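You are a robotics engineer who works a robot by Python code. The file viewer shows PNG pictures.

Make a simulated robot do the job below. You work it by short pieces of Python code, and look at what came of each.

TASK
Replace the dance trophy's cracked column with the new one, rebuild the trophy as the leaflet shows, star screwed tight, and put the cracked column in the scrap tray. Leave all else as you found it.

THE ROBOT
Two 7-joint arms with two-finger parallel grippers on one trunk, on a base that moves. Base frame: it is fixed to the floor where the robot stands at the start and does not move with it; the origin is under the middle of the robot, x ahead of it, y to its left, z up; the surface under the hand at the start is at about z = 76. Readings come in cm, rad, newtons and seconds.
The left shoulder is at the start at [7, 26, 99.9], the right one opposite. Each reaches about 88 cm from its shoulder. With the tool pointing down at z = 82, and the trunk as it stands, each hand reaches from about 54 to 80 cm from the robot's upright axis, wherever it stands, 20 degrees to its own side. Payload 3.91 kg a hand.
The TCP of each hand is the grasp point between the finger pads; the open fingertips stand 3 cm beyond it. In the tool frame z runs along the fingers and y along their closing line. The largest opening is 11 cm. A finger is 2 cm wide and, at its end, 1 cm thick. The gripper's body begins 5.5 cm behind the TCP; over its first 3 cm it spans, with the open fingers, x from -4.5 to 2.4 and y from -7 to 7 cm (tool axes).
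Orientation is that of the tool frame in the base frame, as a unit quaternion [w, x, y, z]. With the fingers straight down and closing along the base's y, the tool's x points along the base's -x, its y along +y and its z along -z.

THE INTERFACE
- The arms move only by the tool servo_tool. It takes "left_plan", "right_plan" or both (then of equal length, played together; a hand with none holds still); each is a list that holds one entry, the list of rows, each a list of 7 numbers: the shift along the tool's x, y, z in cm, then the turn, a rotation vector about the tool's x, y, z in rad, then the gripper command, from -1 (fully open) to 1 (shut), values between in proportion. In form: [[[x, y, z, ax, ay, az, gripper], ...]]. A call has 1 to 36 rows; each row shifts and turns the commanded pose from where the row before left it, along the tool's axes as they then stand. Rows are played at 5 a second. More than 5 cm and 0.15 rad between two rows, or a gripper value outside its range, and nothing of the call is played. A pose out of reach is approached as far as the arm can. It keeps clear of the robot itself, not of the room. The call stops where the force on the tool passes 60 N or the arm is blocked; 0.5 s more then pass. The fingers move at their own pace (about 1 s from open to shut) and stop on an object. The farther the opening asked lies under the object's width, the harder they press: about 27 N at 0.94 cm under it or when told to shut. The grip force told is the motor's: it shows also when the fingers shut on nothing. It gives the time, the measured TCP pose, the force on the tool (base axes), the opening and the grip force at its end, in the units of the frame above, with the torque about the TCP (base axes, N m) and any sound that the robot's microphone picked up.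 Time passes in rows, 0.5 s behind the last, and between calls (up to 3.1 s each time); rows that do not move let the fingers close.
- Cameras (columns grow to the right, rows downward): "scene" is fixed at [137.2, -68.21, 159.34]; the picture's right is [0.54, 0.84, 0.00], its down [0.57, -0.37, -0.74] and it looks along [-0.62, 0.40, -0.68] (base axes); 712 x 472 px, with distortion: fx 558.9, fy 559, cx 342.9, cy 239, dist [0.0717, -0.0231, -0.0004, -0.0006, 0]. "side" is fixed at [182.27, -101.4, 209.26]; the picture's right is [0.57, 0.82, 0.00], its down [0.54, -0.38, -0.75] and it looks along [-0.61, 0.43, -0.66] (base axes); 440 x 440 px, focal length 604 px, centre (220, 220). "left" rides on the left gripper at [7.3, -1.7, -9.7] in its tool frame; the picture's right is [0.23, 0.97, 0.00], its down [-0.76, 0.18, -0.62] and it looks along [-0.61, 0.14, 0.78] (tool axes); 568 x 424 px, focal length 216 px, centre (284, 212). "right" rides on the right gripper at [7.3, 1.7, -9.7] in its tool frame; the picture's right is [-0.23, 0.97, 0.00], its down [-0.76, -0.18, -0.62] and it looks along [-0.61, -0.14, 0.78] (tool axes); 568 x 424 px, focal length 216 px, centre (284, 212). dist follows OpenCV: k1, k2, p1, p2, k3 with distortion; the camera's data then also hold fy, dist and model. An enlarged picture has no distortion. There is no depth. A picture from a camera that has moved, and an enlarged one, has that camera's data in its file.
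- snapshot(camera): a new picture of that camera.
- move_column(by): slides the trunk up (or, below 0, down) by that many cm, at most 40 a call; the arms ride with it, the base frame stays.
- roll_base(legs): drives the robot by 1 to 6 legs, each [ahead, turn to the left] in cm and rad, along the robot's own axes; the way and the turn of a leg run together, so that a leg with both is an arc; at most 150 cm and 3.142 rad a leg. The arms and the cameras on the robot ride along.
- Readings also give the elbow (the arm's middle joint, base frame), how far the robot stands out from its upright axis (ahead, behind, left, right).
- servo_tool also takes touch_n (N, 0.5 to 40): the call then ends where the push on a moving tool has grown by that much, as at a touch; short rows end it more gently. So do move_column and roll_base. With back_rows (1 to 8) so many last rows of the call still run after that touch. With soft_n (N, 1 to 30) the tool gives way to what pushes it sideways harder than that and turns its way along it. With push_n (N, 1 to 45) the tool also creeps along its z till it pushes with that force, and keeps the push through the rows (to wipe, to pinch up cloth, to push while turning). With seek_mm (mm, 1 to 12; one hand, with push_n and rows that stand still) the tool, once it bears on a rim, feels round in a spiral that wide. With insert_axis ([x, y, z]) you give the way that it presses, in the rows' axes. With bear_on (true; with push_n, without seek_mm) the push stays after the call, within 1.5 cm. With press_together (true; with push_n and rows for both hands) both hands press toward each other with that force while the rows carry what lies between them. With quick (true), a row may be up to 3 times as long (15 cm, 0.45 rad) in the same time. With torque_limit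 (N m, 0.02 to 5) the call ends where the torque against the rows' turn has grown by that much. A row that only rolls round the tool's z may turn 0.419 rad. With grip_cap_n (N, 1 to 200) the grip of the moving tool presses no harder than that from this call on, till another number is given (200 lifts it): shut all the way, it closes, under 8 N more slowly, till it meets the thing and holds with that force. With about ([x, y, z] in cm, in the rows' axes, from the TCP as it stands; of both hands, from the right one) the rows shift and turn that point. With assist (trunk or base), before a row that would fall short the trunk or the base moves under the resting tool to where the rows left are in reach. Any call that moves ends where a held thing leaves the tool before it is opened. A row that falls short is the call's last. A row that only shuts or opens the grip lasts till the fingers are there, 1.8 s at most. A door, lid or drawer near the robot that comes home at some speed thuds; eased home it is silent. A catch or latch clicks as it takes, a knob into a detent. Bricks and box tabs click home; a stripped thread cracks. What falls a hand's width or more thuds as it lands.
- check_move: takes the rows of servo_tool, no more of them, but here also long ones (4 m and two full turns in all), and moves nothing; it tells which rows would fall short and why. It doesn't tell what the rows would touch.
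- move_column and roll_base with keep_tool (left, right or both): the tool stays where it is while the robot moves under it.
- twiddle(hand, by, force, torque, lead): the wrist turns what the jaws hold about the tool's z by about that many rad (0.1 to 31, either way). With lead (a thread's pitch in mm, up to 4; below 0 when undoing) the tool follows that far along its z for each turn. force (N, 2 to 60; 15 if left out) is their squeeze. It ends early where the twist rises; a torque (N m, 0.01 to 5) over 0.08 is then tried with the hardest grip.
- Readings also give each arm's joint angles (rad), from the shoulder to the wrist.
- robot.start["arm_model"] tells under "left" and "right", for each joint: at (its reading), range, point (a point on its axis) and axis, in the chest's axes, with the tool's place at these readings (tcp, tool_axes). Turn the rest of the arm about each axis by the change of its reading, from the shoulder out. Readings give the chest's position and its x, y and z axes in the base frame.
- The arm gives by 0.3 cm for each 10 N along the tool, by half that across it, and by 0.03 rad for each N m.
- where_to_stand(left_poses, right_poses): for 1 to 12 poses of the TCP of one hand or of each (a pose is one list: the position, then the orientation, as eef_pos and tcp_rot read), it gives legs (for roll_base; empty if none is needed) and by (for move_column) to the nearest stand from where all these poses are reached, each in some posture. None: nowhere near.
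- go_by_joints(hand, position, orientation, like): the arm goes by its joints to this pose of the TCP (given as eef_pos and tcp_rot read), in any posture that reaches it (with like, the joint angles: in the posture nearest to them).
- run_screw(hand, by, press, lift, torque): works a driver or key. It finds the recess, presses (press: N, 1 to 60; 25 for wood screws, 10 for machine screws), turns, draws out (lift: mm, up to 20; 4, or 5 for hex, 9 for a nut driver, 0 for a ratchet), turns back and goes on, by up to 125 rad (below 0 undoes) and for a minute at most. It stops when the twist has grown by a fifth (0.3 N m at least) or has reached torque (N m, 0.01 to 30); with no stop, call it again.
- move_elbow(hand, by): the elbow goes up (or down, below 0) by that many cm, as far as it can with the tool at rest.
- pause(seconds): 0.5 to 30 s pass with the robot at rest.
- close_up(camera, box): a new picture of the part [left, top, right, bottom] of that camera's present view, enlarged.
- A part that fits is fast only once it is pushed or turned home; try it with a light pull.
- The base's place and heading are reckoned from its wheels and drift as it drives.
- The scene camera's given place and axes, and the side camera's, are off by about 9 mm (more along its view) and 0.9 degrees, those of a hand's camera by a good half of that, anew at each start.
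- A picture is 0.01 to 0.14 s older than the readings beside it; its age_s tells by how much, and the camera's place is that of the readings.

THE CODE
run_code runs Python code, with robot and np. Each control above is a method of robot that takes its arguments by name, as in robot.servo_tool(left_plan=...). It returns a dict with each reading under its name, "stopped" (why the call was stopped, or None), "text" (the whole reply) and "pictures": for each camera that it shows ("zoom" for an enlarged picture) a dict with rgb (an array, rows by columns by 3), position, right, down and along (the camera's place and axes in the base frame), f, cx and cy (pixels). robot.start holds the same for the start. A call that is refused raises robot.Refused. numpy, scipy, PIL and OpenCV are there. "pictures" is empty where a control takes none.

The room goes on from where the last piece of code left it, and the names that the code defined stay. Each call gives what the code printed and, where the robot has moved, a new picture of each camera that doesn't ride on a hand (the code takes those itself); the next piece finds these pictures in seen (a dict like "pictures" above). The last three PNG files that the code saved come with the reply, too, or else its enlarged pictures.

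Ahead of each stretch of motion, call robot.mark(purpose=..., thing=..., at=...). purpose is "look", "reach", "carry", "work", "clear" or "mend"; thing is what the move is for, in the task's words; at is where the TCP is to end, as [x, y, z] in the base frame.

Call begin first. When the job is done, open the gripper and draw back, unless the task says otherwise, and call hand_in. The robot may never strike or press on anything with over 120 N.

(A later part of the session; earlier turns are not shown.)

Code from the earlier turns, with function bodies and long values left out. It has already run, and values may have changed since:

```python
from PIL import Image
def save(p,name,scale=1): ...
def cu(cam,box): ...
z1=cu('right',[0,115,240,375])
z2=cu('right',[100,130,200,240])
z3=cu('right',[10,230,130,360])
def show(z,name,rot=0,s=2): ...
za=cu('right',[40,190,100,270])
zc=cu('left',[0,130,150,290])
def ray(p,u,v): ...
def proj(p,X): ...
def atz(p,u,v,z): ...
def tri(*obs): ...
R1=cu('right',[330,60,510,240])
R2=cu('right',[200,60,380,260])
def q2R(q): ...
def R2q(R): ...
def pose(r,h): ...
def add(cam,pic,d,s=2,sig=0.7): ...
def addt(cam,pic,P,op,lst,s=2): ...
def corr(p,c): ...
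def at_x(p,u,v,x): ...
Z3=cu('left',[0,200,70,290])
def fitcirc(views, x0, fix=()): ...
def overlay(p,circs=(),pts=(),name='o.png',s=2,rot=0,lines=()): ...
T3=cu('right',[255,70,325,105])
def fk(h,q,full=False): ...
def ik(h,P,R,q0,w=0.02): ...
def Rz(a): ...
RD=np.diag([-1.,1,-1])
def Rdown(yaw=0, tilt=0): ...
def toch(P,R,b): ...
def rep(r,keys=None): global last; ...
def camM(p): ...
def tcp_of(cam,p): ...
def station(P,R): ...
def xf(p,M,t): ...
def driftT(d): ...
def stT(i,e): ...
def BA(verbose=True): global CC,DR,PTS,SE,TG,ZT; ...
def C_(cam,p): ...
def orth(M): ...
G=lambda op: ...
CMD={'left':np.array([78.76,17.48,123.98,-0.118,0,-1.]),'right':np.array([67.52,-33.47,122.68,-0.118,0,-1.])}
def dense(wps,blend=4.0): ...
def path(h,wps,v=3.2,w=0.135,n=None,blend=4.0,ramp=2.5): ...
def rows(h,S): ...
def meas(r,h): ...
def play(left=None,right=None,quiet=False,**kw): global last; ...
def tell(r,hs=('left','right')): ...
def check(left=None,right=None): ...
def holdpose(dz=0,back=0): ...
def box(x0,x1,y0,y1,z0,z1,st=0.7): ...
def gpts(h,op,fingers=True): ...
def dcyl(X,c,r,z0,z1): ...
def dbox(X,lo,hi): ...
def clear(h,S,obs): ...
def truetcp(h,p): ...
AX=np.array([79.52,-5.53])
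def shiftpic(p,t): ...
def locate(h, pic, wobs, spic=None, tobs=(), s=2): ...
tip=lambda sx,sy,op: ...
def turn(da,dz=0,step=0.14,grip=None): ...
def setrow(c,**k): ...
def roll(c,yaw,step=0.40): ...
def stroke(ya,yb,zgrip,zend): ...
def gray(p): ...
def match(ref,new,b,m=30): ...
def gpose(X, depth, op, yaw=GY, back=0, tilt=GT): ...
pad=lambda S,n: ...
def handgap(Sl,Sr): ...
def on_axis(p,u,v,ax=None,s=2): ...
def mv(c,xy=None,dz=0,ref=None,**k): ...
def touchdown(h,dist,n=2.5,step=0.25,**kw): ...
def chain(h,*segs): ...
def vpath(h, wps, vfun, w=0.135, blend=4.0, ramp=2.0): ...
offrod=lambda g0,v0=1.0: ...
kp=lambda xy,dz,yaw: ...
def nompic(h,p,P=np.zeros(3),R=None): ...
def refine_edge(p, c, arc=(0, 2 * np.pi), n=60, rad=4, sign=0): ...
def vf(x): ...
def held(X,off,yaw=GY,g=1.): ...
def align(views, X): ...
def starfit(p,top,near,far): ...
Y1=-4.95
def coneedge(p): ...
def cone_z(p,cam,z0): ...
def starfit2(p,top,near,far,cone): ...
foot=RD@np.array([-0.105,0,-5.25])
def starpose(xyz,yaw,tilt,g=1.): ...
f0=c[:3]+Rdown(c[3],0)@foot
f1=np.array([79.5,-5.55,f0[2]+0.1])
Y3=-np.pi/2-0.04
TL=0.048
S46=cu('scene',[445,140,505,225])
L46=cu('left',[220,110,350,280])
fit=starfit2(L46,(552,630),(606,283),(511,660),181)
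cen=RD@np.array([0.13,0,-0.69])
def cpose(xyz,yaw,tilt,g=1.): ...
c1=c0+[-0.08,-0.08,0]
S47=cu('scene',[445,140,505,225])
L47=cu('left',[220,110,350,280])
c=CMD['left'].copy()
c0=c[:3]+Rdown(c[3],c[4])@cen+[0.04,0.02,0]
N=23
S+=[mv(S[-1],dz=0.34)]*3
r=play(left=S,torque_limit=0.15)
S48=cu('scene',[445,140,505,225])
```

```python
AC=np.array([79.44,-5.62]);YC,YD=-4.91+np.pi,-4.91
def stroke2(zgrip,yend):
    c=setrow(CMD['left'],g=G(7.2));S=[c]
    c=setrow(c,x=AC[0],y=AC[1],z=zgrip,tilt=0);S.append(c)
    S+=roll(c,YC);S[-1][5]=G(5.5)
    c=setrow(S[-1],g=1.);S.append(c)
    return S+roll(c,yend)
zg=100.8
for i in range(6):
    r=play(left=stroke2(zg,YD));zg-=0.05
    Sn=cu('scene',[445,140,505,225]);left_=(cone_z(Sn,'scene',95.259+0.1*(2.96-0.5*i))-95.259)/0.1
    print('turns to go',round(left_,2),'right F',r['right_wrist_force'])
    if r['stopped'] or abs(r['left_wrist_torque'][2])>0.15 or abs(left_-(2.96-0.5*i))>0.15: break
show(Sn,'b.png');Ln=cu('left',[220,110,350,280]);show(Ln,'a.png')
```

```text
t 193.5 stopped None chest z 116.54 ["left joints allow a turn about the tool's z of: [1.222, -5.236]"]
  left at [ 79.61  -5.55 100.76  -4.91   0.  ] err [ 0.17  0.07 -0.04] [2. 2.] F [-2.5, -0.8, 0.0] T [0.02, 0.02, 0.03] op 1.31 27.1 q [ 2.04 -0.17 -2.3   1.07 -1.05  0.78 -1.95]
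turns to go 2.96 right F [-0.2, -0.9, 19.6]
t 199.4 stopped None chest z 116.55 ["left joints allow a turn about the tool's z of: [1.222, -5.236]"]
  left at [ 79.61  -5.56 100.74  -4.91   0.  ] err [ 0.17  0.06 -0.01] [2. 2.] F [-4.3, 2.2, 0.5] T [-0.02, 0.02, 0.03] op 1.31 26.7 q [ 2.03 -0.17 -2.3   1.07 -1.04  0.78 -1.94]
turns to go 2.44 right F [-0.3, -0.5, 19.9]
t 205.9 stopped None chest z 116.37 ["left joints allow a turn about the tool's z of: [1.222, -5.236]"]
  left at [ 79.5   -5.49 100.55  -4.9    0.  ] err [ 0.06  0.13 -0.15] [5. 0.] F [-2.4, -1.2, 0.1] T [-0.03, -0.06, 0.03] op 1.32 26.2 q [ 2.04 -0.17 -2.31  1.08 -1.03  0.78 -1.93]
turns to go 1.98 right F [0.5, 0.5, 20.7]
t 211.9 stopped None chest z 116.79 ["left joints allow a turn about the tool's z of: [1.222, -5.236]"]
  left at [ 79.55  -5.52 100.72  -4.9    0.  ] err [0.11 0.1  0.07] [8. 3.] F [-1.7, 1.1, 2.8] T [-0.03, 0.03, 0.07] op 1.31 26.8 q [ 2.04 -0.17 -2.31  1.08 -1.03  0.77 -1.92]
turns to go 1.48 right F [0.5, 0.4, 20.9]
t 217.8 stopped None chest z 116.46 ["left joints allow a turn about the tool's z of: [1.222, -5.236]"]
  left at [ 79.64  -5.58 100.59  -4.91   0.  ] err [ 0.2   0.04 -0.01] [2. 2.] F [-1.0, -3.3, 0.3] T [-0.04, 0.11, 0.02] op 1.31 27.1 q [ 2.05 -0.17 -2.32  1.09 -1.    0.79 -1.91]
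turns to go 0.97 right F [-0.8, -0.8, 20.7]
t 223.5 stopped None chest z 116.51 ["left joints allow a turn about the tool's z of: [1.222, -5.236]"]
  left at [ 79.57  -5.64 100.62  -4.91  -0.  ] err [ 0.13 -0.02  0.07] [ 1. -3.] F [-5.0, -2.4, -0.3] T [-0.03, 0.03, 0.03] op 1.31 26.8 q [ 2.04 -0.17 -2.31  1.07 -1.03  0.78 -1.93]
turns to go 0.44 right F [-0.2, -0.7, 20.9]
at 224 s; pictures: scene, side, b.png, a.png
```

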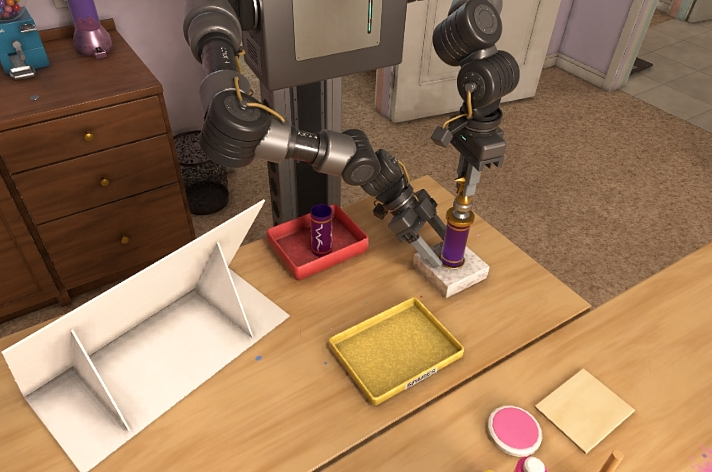

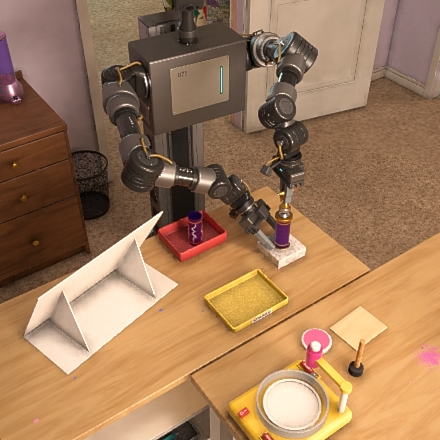

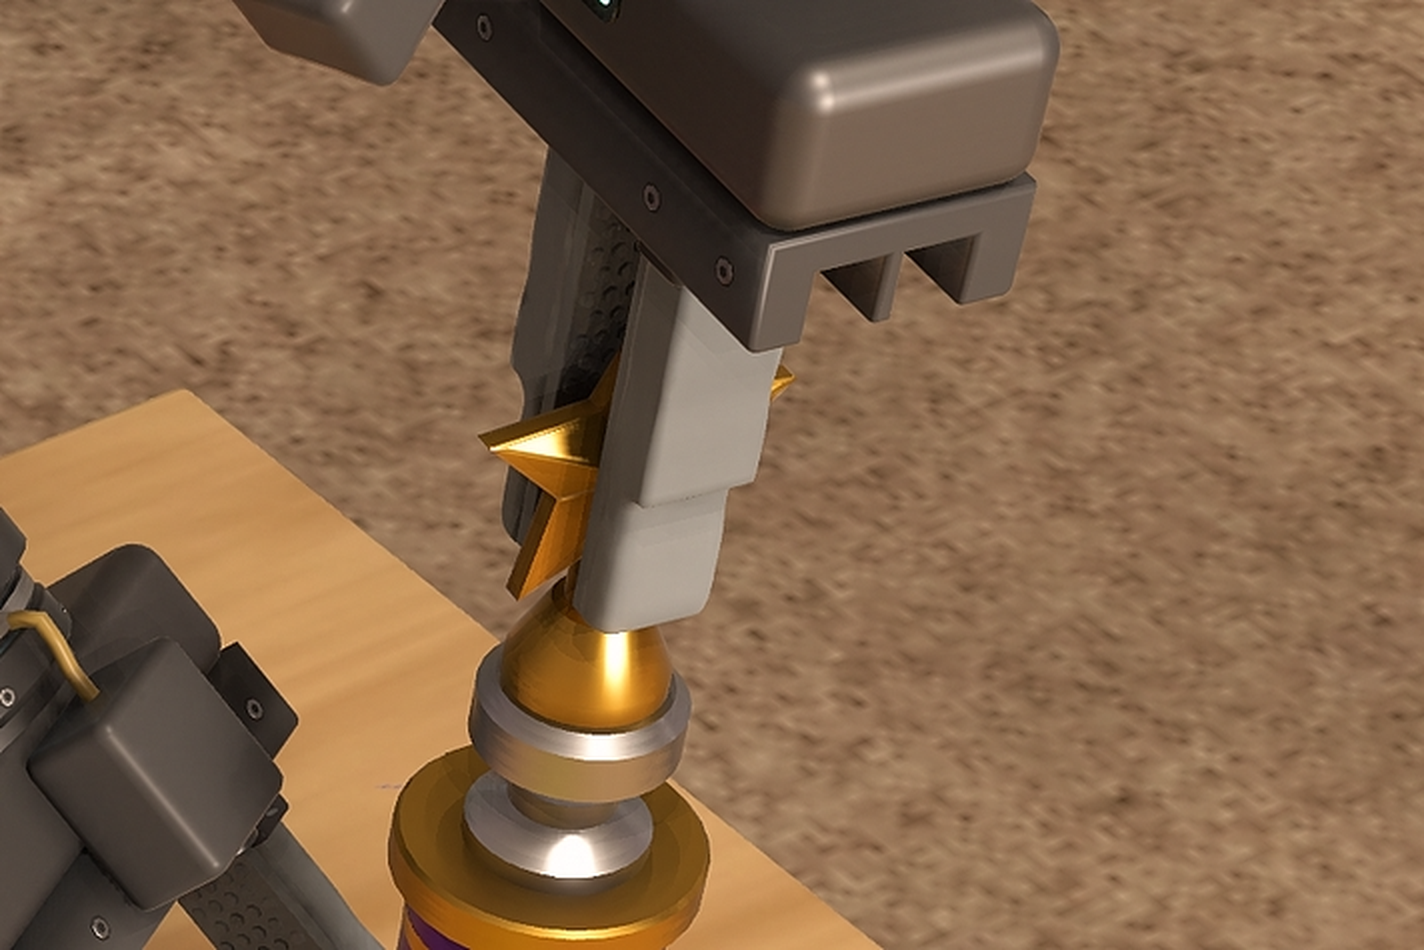

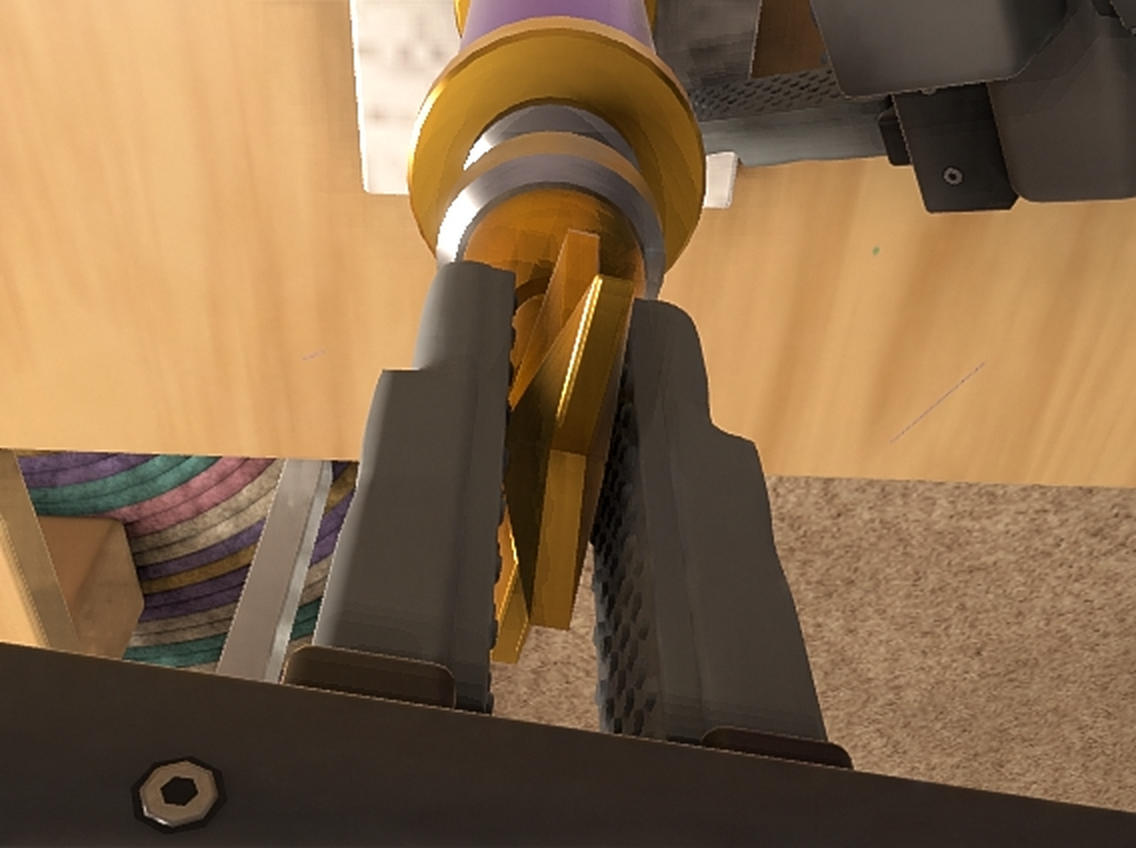

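```python
AC+=[-0.04,-0.01]
S=stroke2(zg,-3.85)
S+=roll(S[-1],-4.35,0.125)
r=play(left=S,torque_limit=0.3)
if r['stopped']: CMD['left'][3]=meas(r,'left')[3]
elif r['left_wrist_torque'][2]<0.25:
    r=play(left=roll(CMD['left'],-4.9,0.05),torque_limit=0.4-max(0,r['left_wrist_torque'][2]))
    if r['stopped']: CMD['left'][3]=meas(r,'left')[3]
S50=cu('scene',[445,140,505,225]);show(S50,'b.png');L50=cu('left',[220,110,350,280]);show(L50,'a.png')
print('turns to go',(cone_z(S50,'scene',95.26)-95.259)/0.1,r['right_wrist_force'],r['right_wrist_torque'])
```

```text
t 230.0 stopped None chest z 116.4 ["left joints allow a turn about the tool's z of: [1.92, -4.538]"]
  left at [ 79.55  -5.6  100.48  -4.34  -0.  ] err [ 0.15  0.03 -0.02] [ 7. -4.] F [2.1, -4.7, 0.3] T [0.02, 0.04, 0.04] op 1.31 27.1 q [ 2.03 -0.16 -2.29  1.08 -1.05  0.76 -1.37]
t 232.4 stopped None chest z 116.52 ["left joints allow a turn about the tool's z of: [1.222, -5.236]"]
  left at [ 79.5   -5.6  100.47  -4.89  -0.  ] err [ 0.1   0.03 -0.03] [ 8. -1.] F [0.2, -3.7, -0.7] T [0.04, 0.03, 0.06] op 1.31 27.0 q [ 2.04 -0.17 -2.3   1.08 -1.03  0.77 -1.92]
turns to go -0.05607895091827686 [-0.2, 0.6, 21.0] [0.09, -0.33, -0.08]
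at 232 s; pictures: scene, side, b.png, a.png
```

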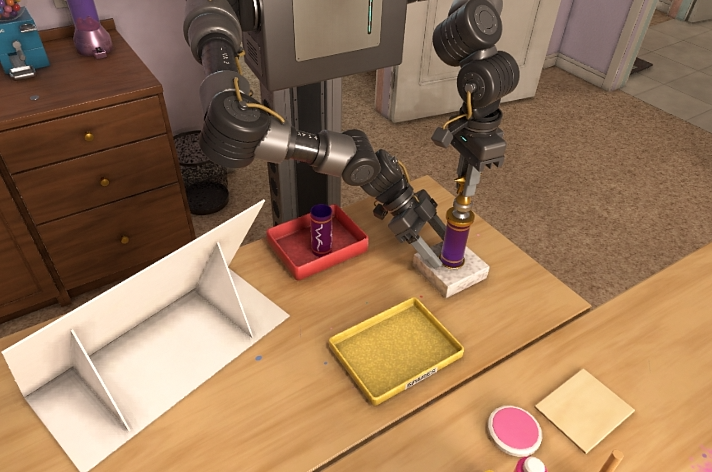

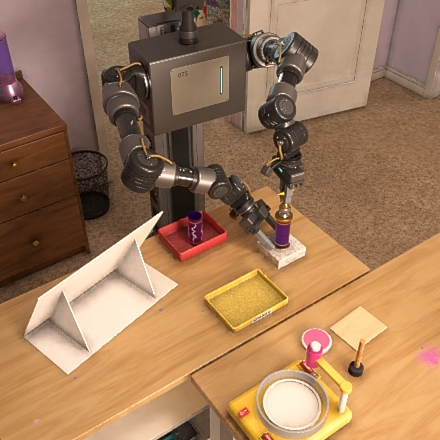

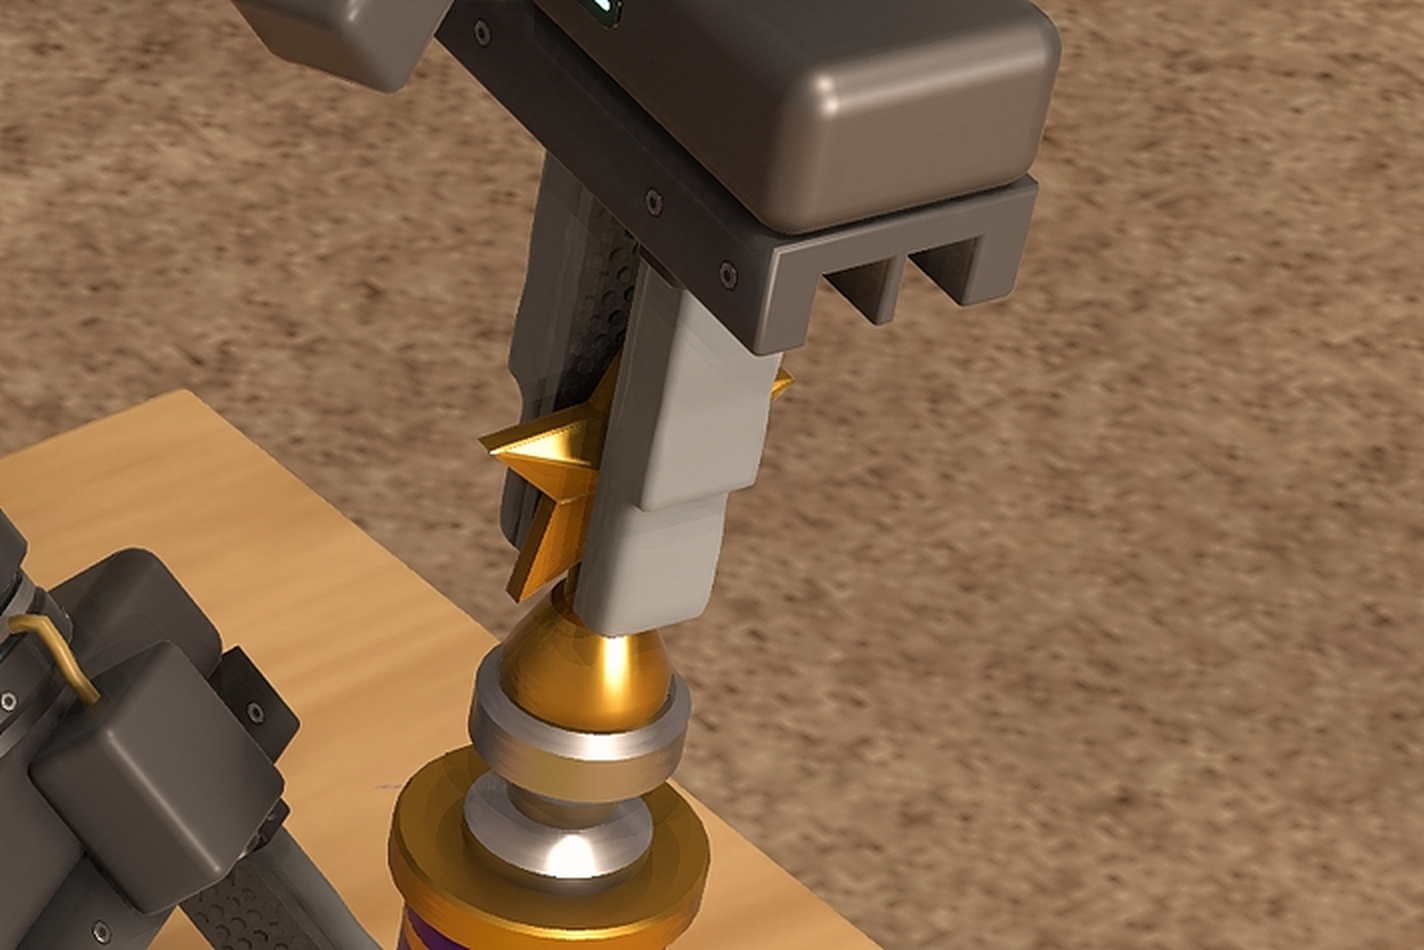

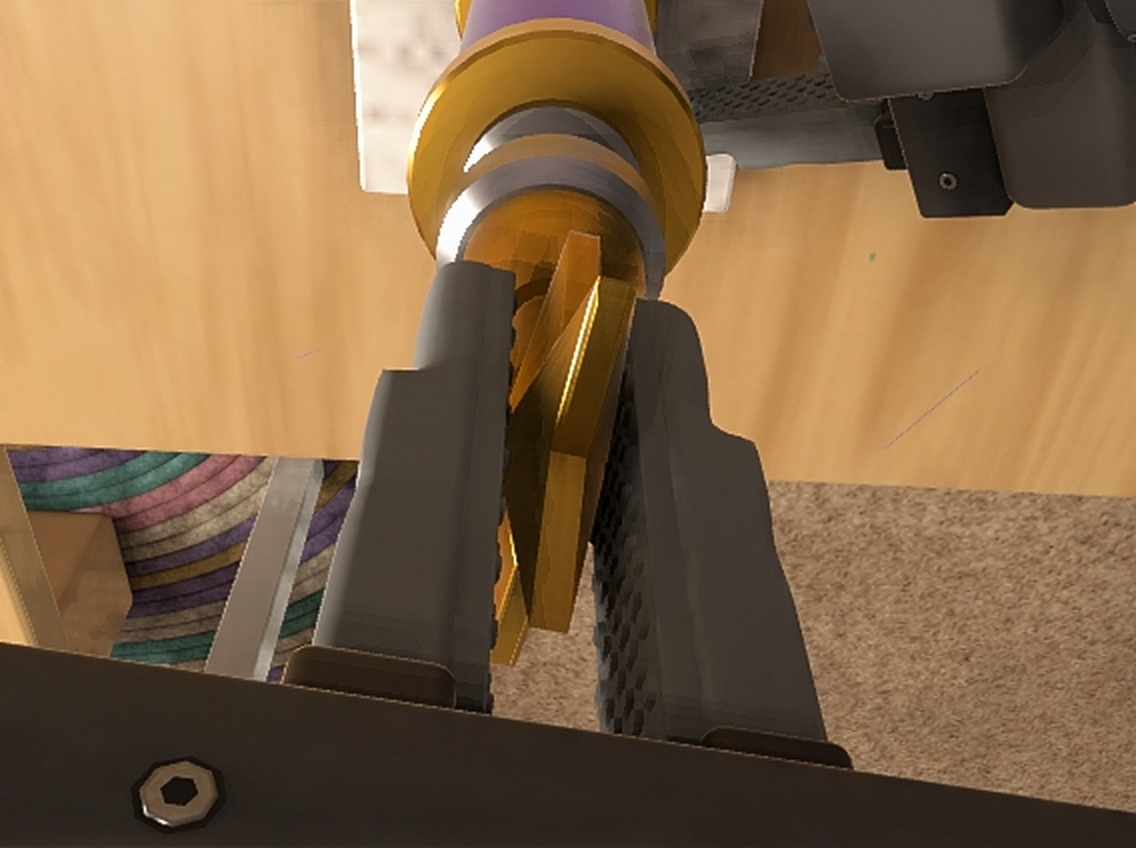

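```python
r=play(left=roll(CMD['left'],-5.85,0.05),torque_limit=0.3)
if r['stopped']: CMD['left'][3]=meas(r,'left')[3]
S51=cu('scene',[445,140,505,225]);show(S51,'b.png');L51=cu('left',[220,110,350,280]);show(L51,'a.png')
print('turns to go',(cone_z(S51,'scene',95.25)-95.259)/0.1,r['right_wrist_force'],r['right_wrist_torque'])
```

```text
t 236.6 stopped None chest z 116.47 ["left joints allow a turn about the tool's z of: [0.349, -6.109]"]
  left at [ 79.45  -5.6  100.41  -5.84   0.  ] err [ 0.05  0.03 -0.09] [11.  2.] F [-4.4, 0.2, 0.5] T [-0.03, 0.03, 0.1] op 1.31 26.8 q [ 2.08 -0.19 -2.42  1.13 -0.86  0.83 -2.74]
turns to go -0.20638264830495245 [0.4, 0.5, 20.1] [0.03, -0.31, 0.01]
at 237 s; pictures: scene, side, b.png, a.png
```

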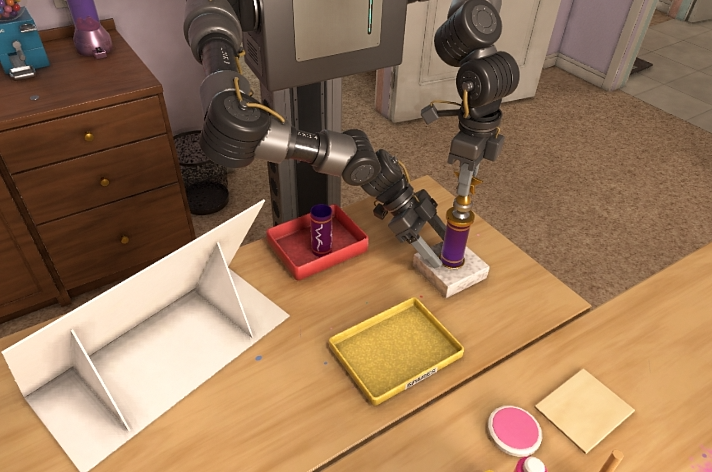

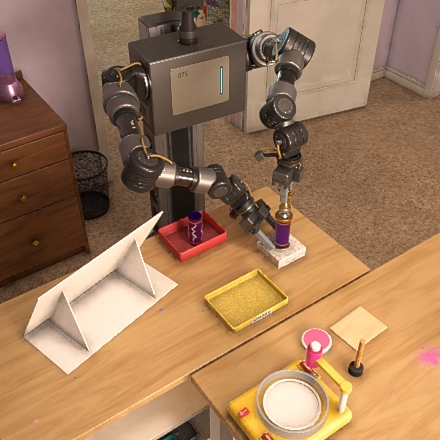

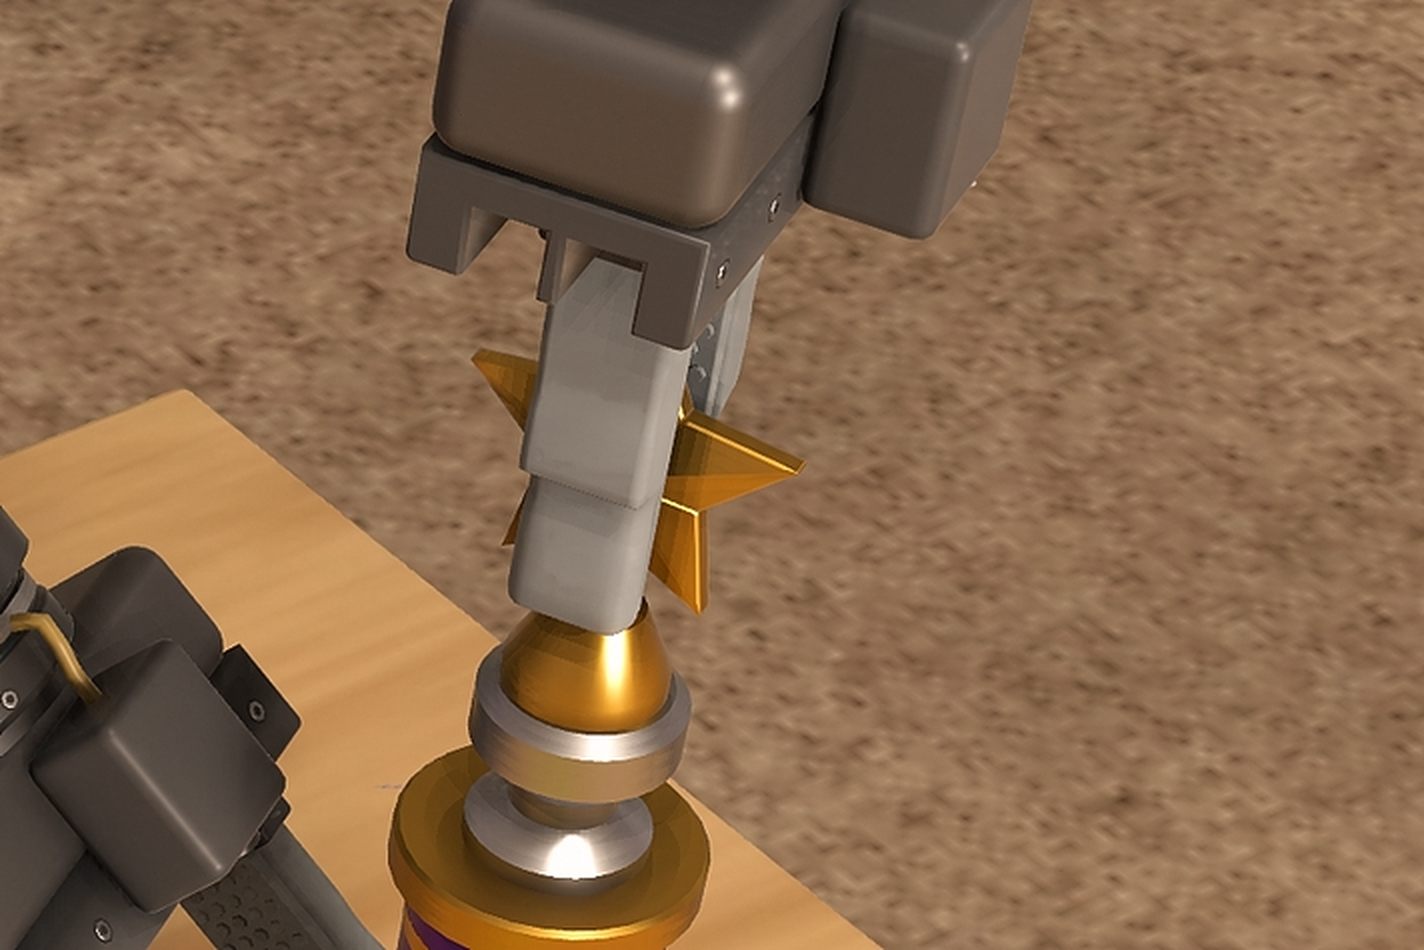

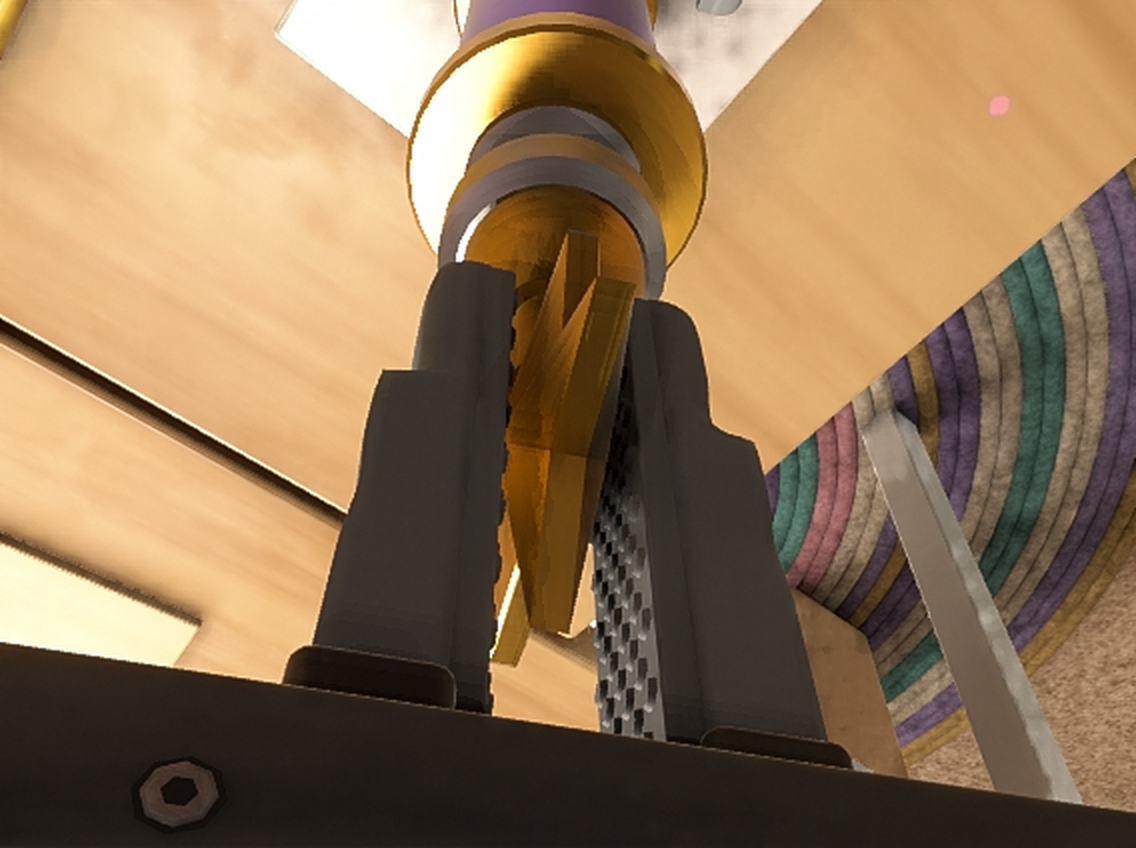

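```python
YC=-5.85+np.pi
S=stroke2(100.45,YC-0.05)
r=play(left=S)
r=play(left=roll(CMD['left'],YC-2.6,0.075),torque_limit=0.28)
if r['stopped']: CMD['left'][3]=meas(r,'left')[3]
S52=cu('scene',[445,140,505,225]);show(S52,'b.png');L52=cu('left',[220,110,350,280]);show(L52,'a.png')
print('turns to go',(cone_z(S52,'scene',95.24)-95.259)/0.1,r['right_wrist_force'],r['right_wrist_torque'])
```

```text
t 241.2 stopped None chest z 116.63 ["left joints allow a turn about the tool's z of: [3.491, -2.967]"]
  left at [ 79.67  -5.6  100.46  -2.74  -0.  ] err [0.27 0.03 0.01] [16. -3.] F [0.9, -0.1, 0.7] T [0.0, 0.0, 0.13] op 1.31 26.7 q [ 1.96 -0.14 -2.12  0.98 -1.27  0.64  0.07]
t 244.3 stopped stopped in row 10 (left hand): the torque grew by the amount asked; the commanded pose is now the measured one chest z 116.62 ["left joints allow a turn about the tool's z of: [2.793, -3.665]", 'stopped in row 10 (left hand): the torque grew by the amount asked; the commanded pose is now the measured one']
  left at [ 79.66  -5.63 100.45  -3.44  -0.01] err [0.26 0.   0.  ] [1866.   -5.] F [1.6, -0.6, 0.2] T [-0.04, -0.04, 0.04] op 1.32 26.3 q [ 2.01 -0.16 -2.26  1.05 -1.1   0.74 -0.51]
turns to go -0.2259101059472357 [-0.9, 0.7, 21.0] [0.09, -0.32, 0.01]
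at 244 s; pictures: scene, side, b.png, a.png
```

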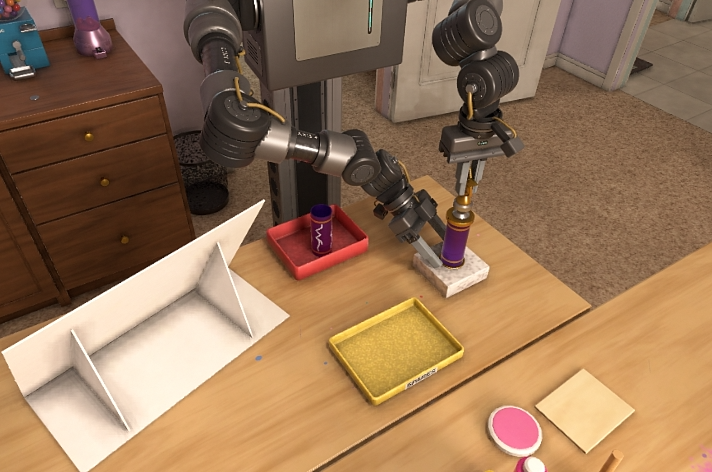

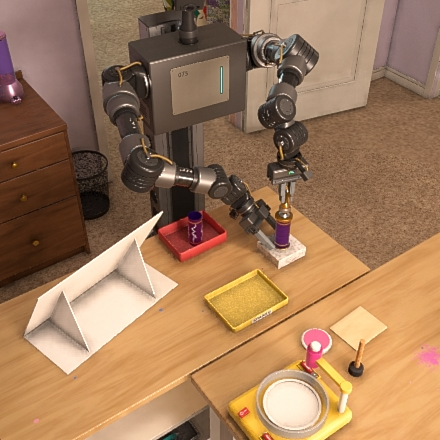

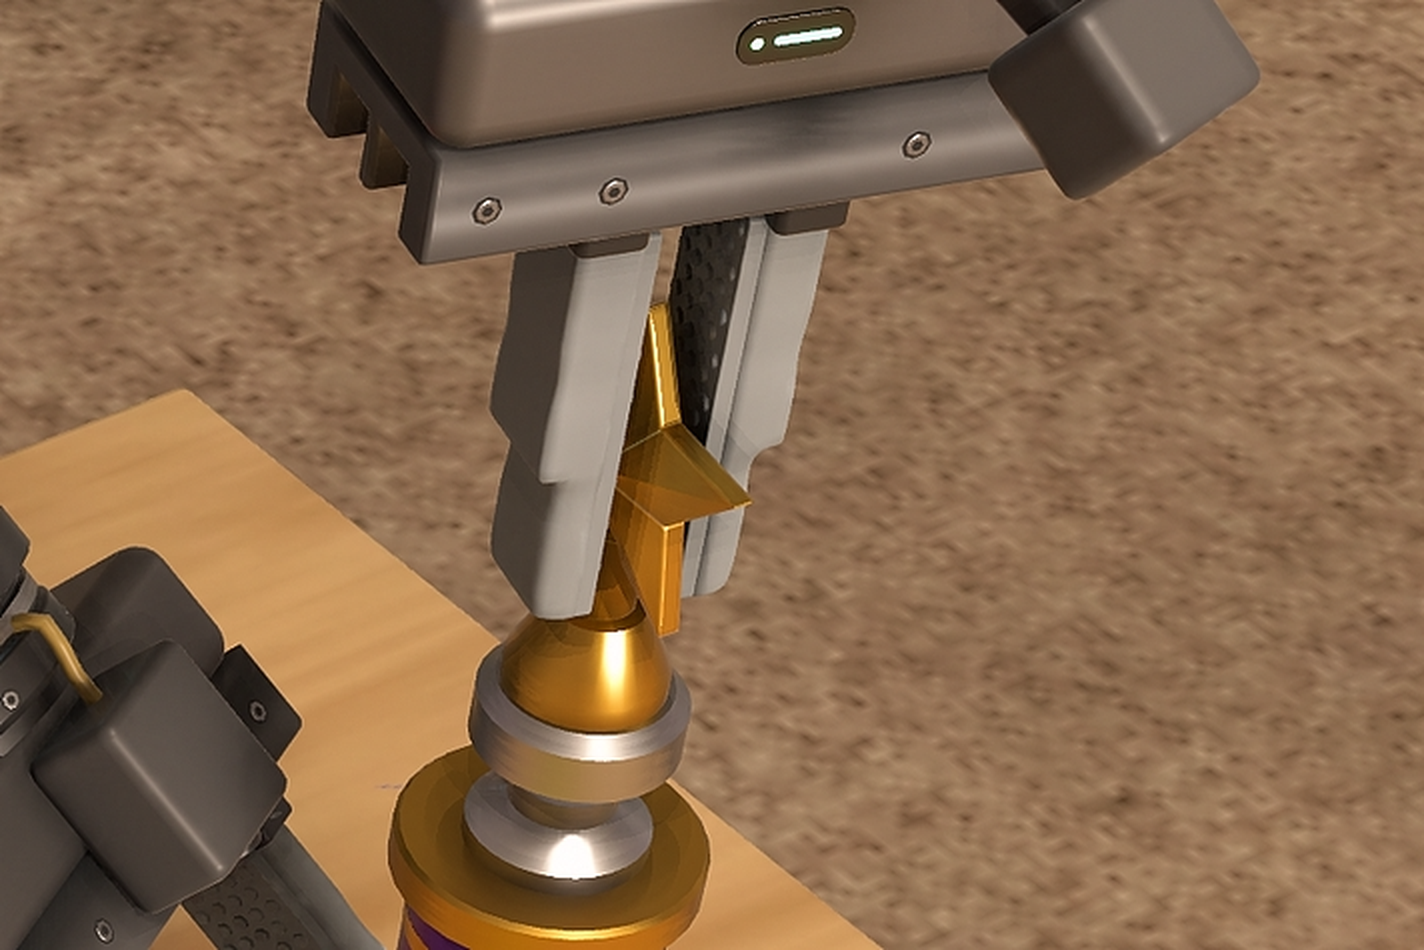

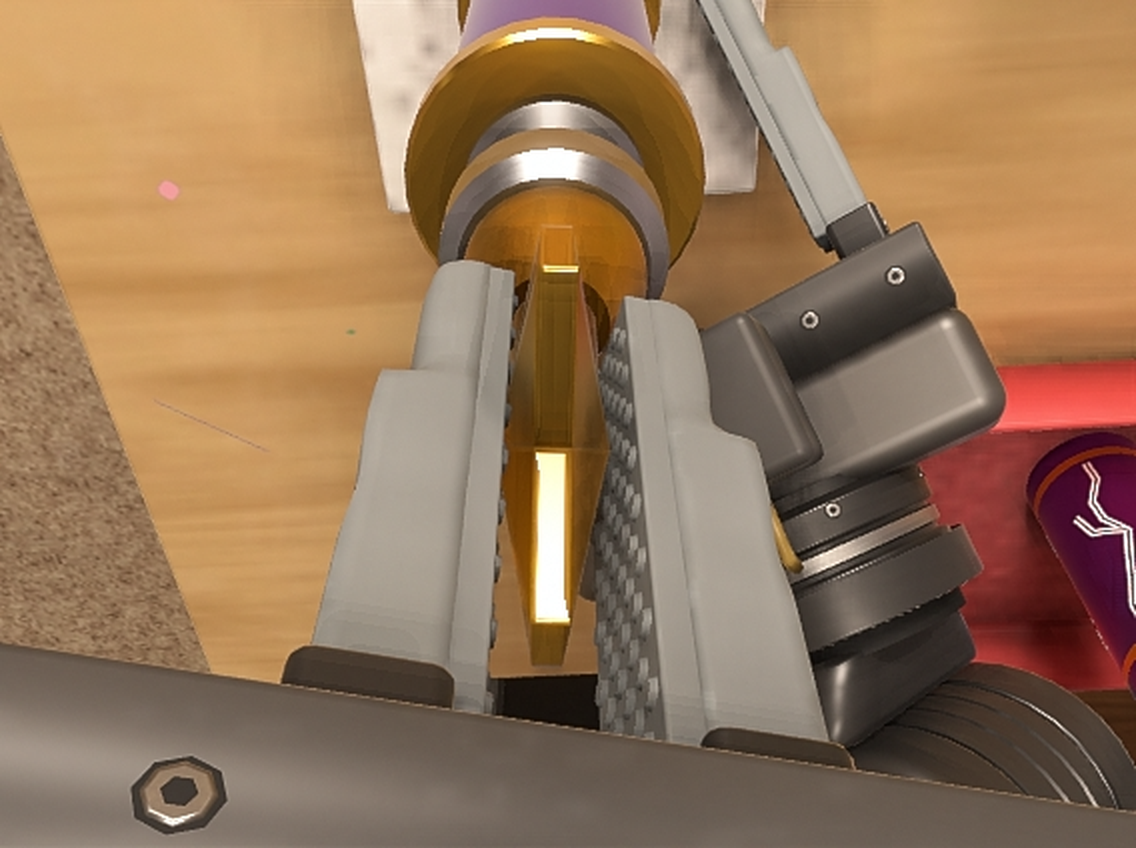

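```python
fit=starfit2(L52,(551,622),(561,268),(546,663),187);print(fit)
c=CMD['left'].copy();ysn=c[3]+fit[0][3];print('star yaw',ysn,'past square by',(-np.pi/2-ysn))
CMD['left'][:2]=AC
S=roll(CMD['left'],0.13);S+=roll(S[-1],-6.15);S+=[setrow(S[-1],yaw=-3.0)]
rr=rows('left',np.array(S[:-1]))
print(robot.check_move(left_plan=rr)['text'])
```

```text
([0.108, 0.014, -0.734, 0.194, -0.009], 'foot x', np.float64(0.147), array([ 0.3, -1.3, -0.2,  0.9, -0.2,  1.3, -0.9]))
star yaw -3.2486220925120466 past square by 1.67782576571715
every row is in reach
at 244 s; pictures: scene, side
```

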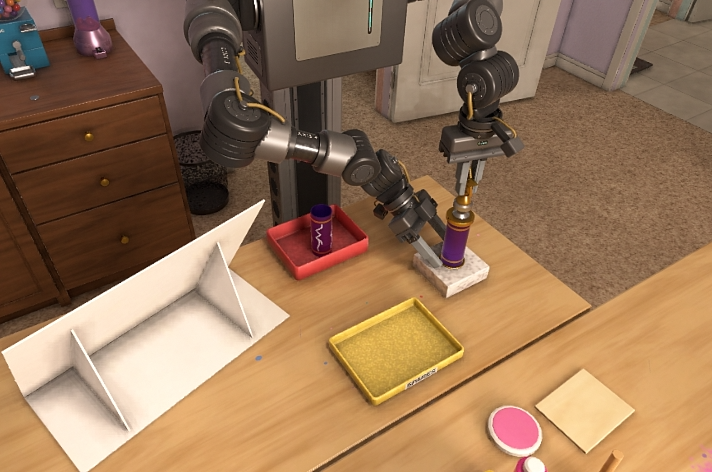

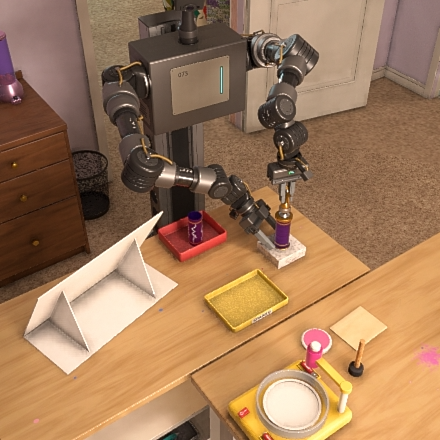

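```python
print(CMD, AC, AX, cen)
p=robot.close_up(camera='scene',box=[405,130,520,300])
```

```text
{'left': array([ 79.4 ,  -5.63, 100.45,  -3.44,   0.  ,   1.  ]), 'right': array([76.23, -7.33, 82.56,  0.5 ,  0.82, -0.2 ])} [79.4  -5.63] [79.52 -5.53] [-0.13  0.    0.69]
at 244 s; pictures: 275_zoom.png
```

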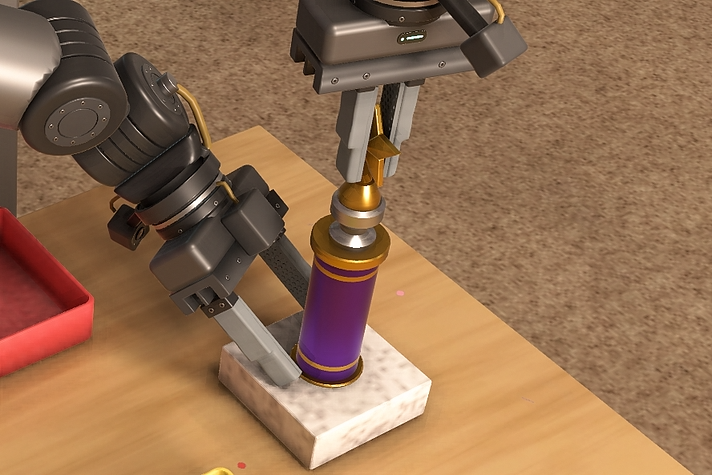

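```python
p=robot.snapshot(camera='scene')['pictures']['scene'];show(p,'sc.png',0,2)
p2=robot.snapshot(camera='right')['pictures']['right'];show(p2,'r.png',0,2)
p3=robot.snapshot(camera='left')['pictures']['left'];show(p3,'l.png',0,2)
print(last['text'])
```

```text
clock: 244.3
left_eef_pos: [79.66, -5.63, 100.45]
left_tcp_rot: [-0.002, 0.989, -0.15, 0.003]
left_wrist_force: [1.6, -0.6, 0.2]
left_wrist_torque: [-0.04, -0.04, 0.04]
left_opening: 1.32
left_finger_force: 26.3
left_joint angles: [2.014, -0.162, -2.258, 1.054, -1.1, 0.742, -0.513]
left_elbow: [60.93, 11.51, 130.76]
right_eef_pos: [76.26, -7.28, 82.46]
right_tcp_rot: [0.396, -0.224, 0.885, 0.101]
right_wrist_force: [-0.9, 0.7, 21.0]
right_still pressing with: 20
right_wrist_torque: [0.09, -0.32, 0.01]
right_opening: 6.58
right_finger_force: 0.0
right_joint angles: [1.407, 0.291, -1.927, 1.733, -0.433, -0.738, 2.009]
right_elbow: [57.03, -40.01, 109.5]
left joints allow a turn about the tool's z of: [2.793, -3.665]
trunk travel left (down, up): [-67.6, 26.4]
robot x, y, heading: [17.99, -1.2, -0.119]
stands out: [71.8, 28.4, 32.5, 41.0]
chest position: [17.77, -1.15, 116.62]
chest axes: [[0.9931, -0.1171, 0.0018], [0.1171, 0.9931, 0.0002], [-0.0018, 0.0, 1.0]]
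stopped in row 10 (left hand): the torque grew by the amount asked; the commanded pose is now the measured one
at 244 s; pictures: sc.png, r.png, l.png
```

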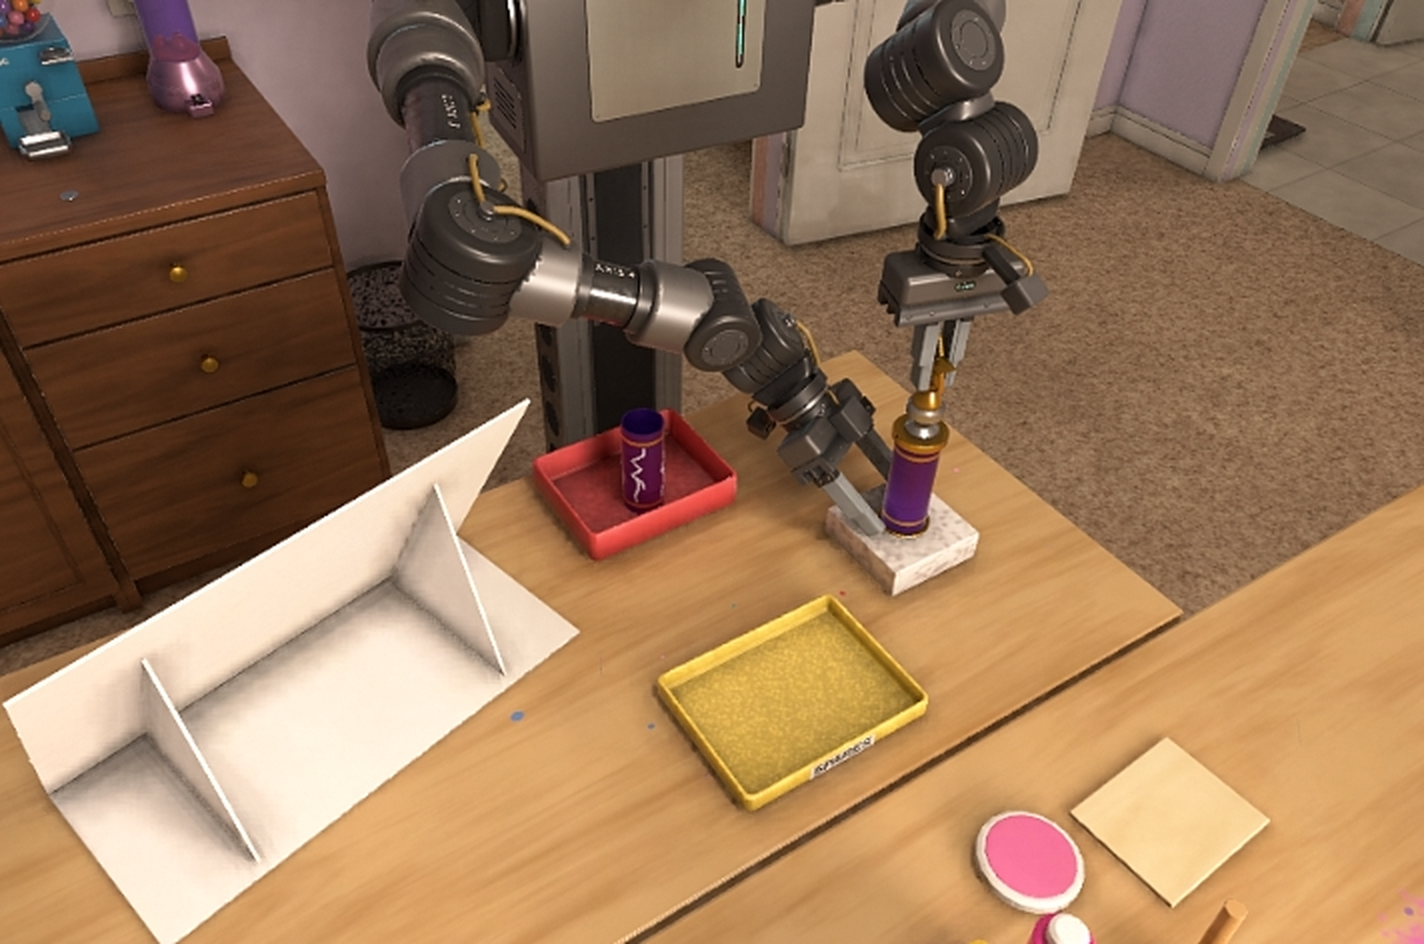

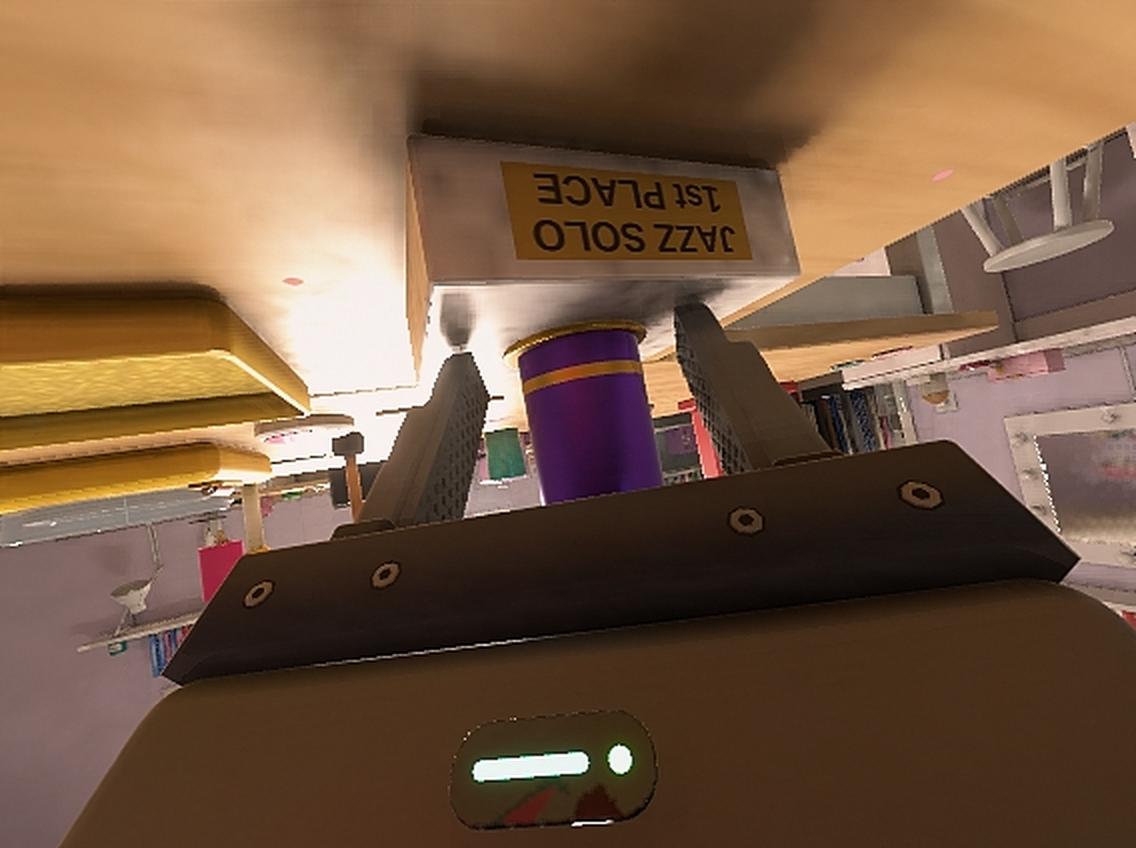

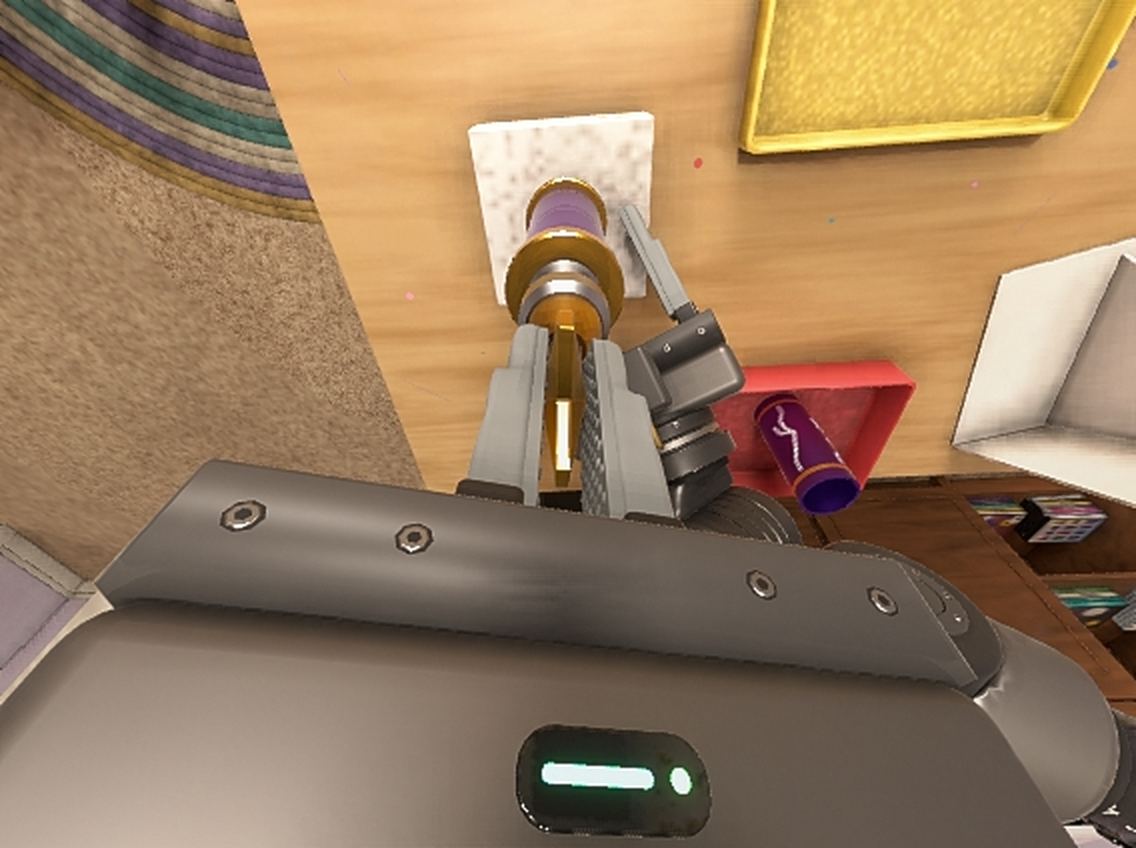

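```python
def tile(ps,name,s=1.0):
    H=max(p['rgb'].shape[0] for p in ps)
    im=np.hstack([np.pad(p['rgb'],((0,H-p['rgb'].shape[0]),(0,0),(0,0))) for p in ps])
    I=Image.fromarray(im);I.resize((int(I.width*s),int(I.height*s)),Image.LANCZOS).save(name)
tile([z1,z2,z3],'a.png');tile([za,zc,R1],'b.png');tile([R2,Z3,T3],'c.png')
```

```text
at 244 s; pictures: a.png, b.png, c.png
```

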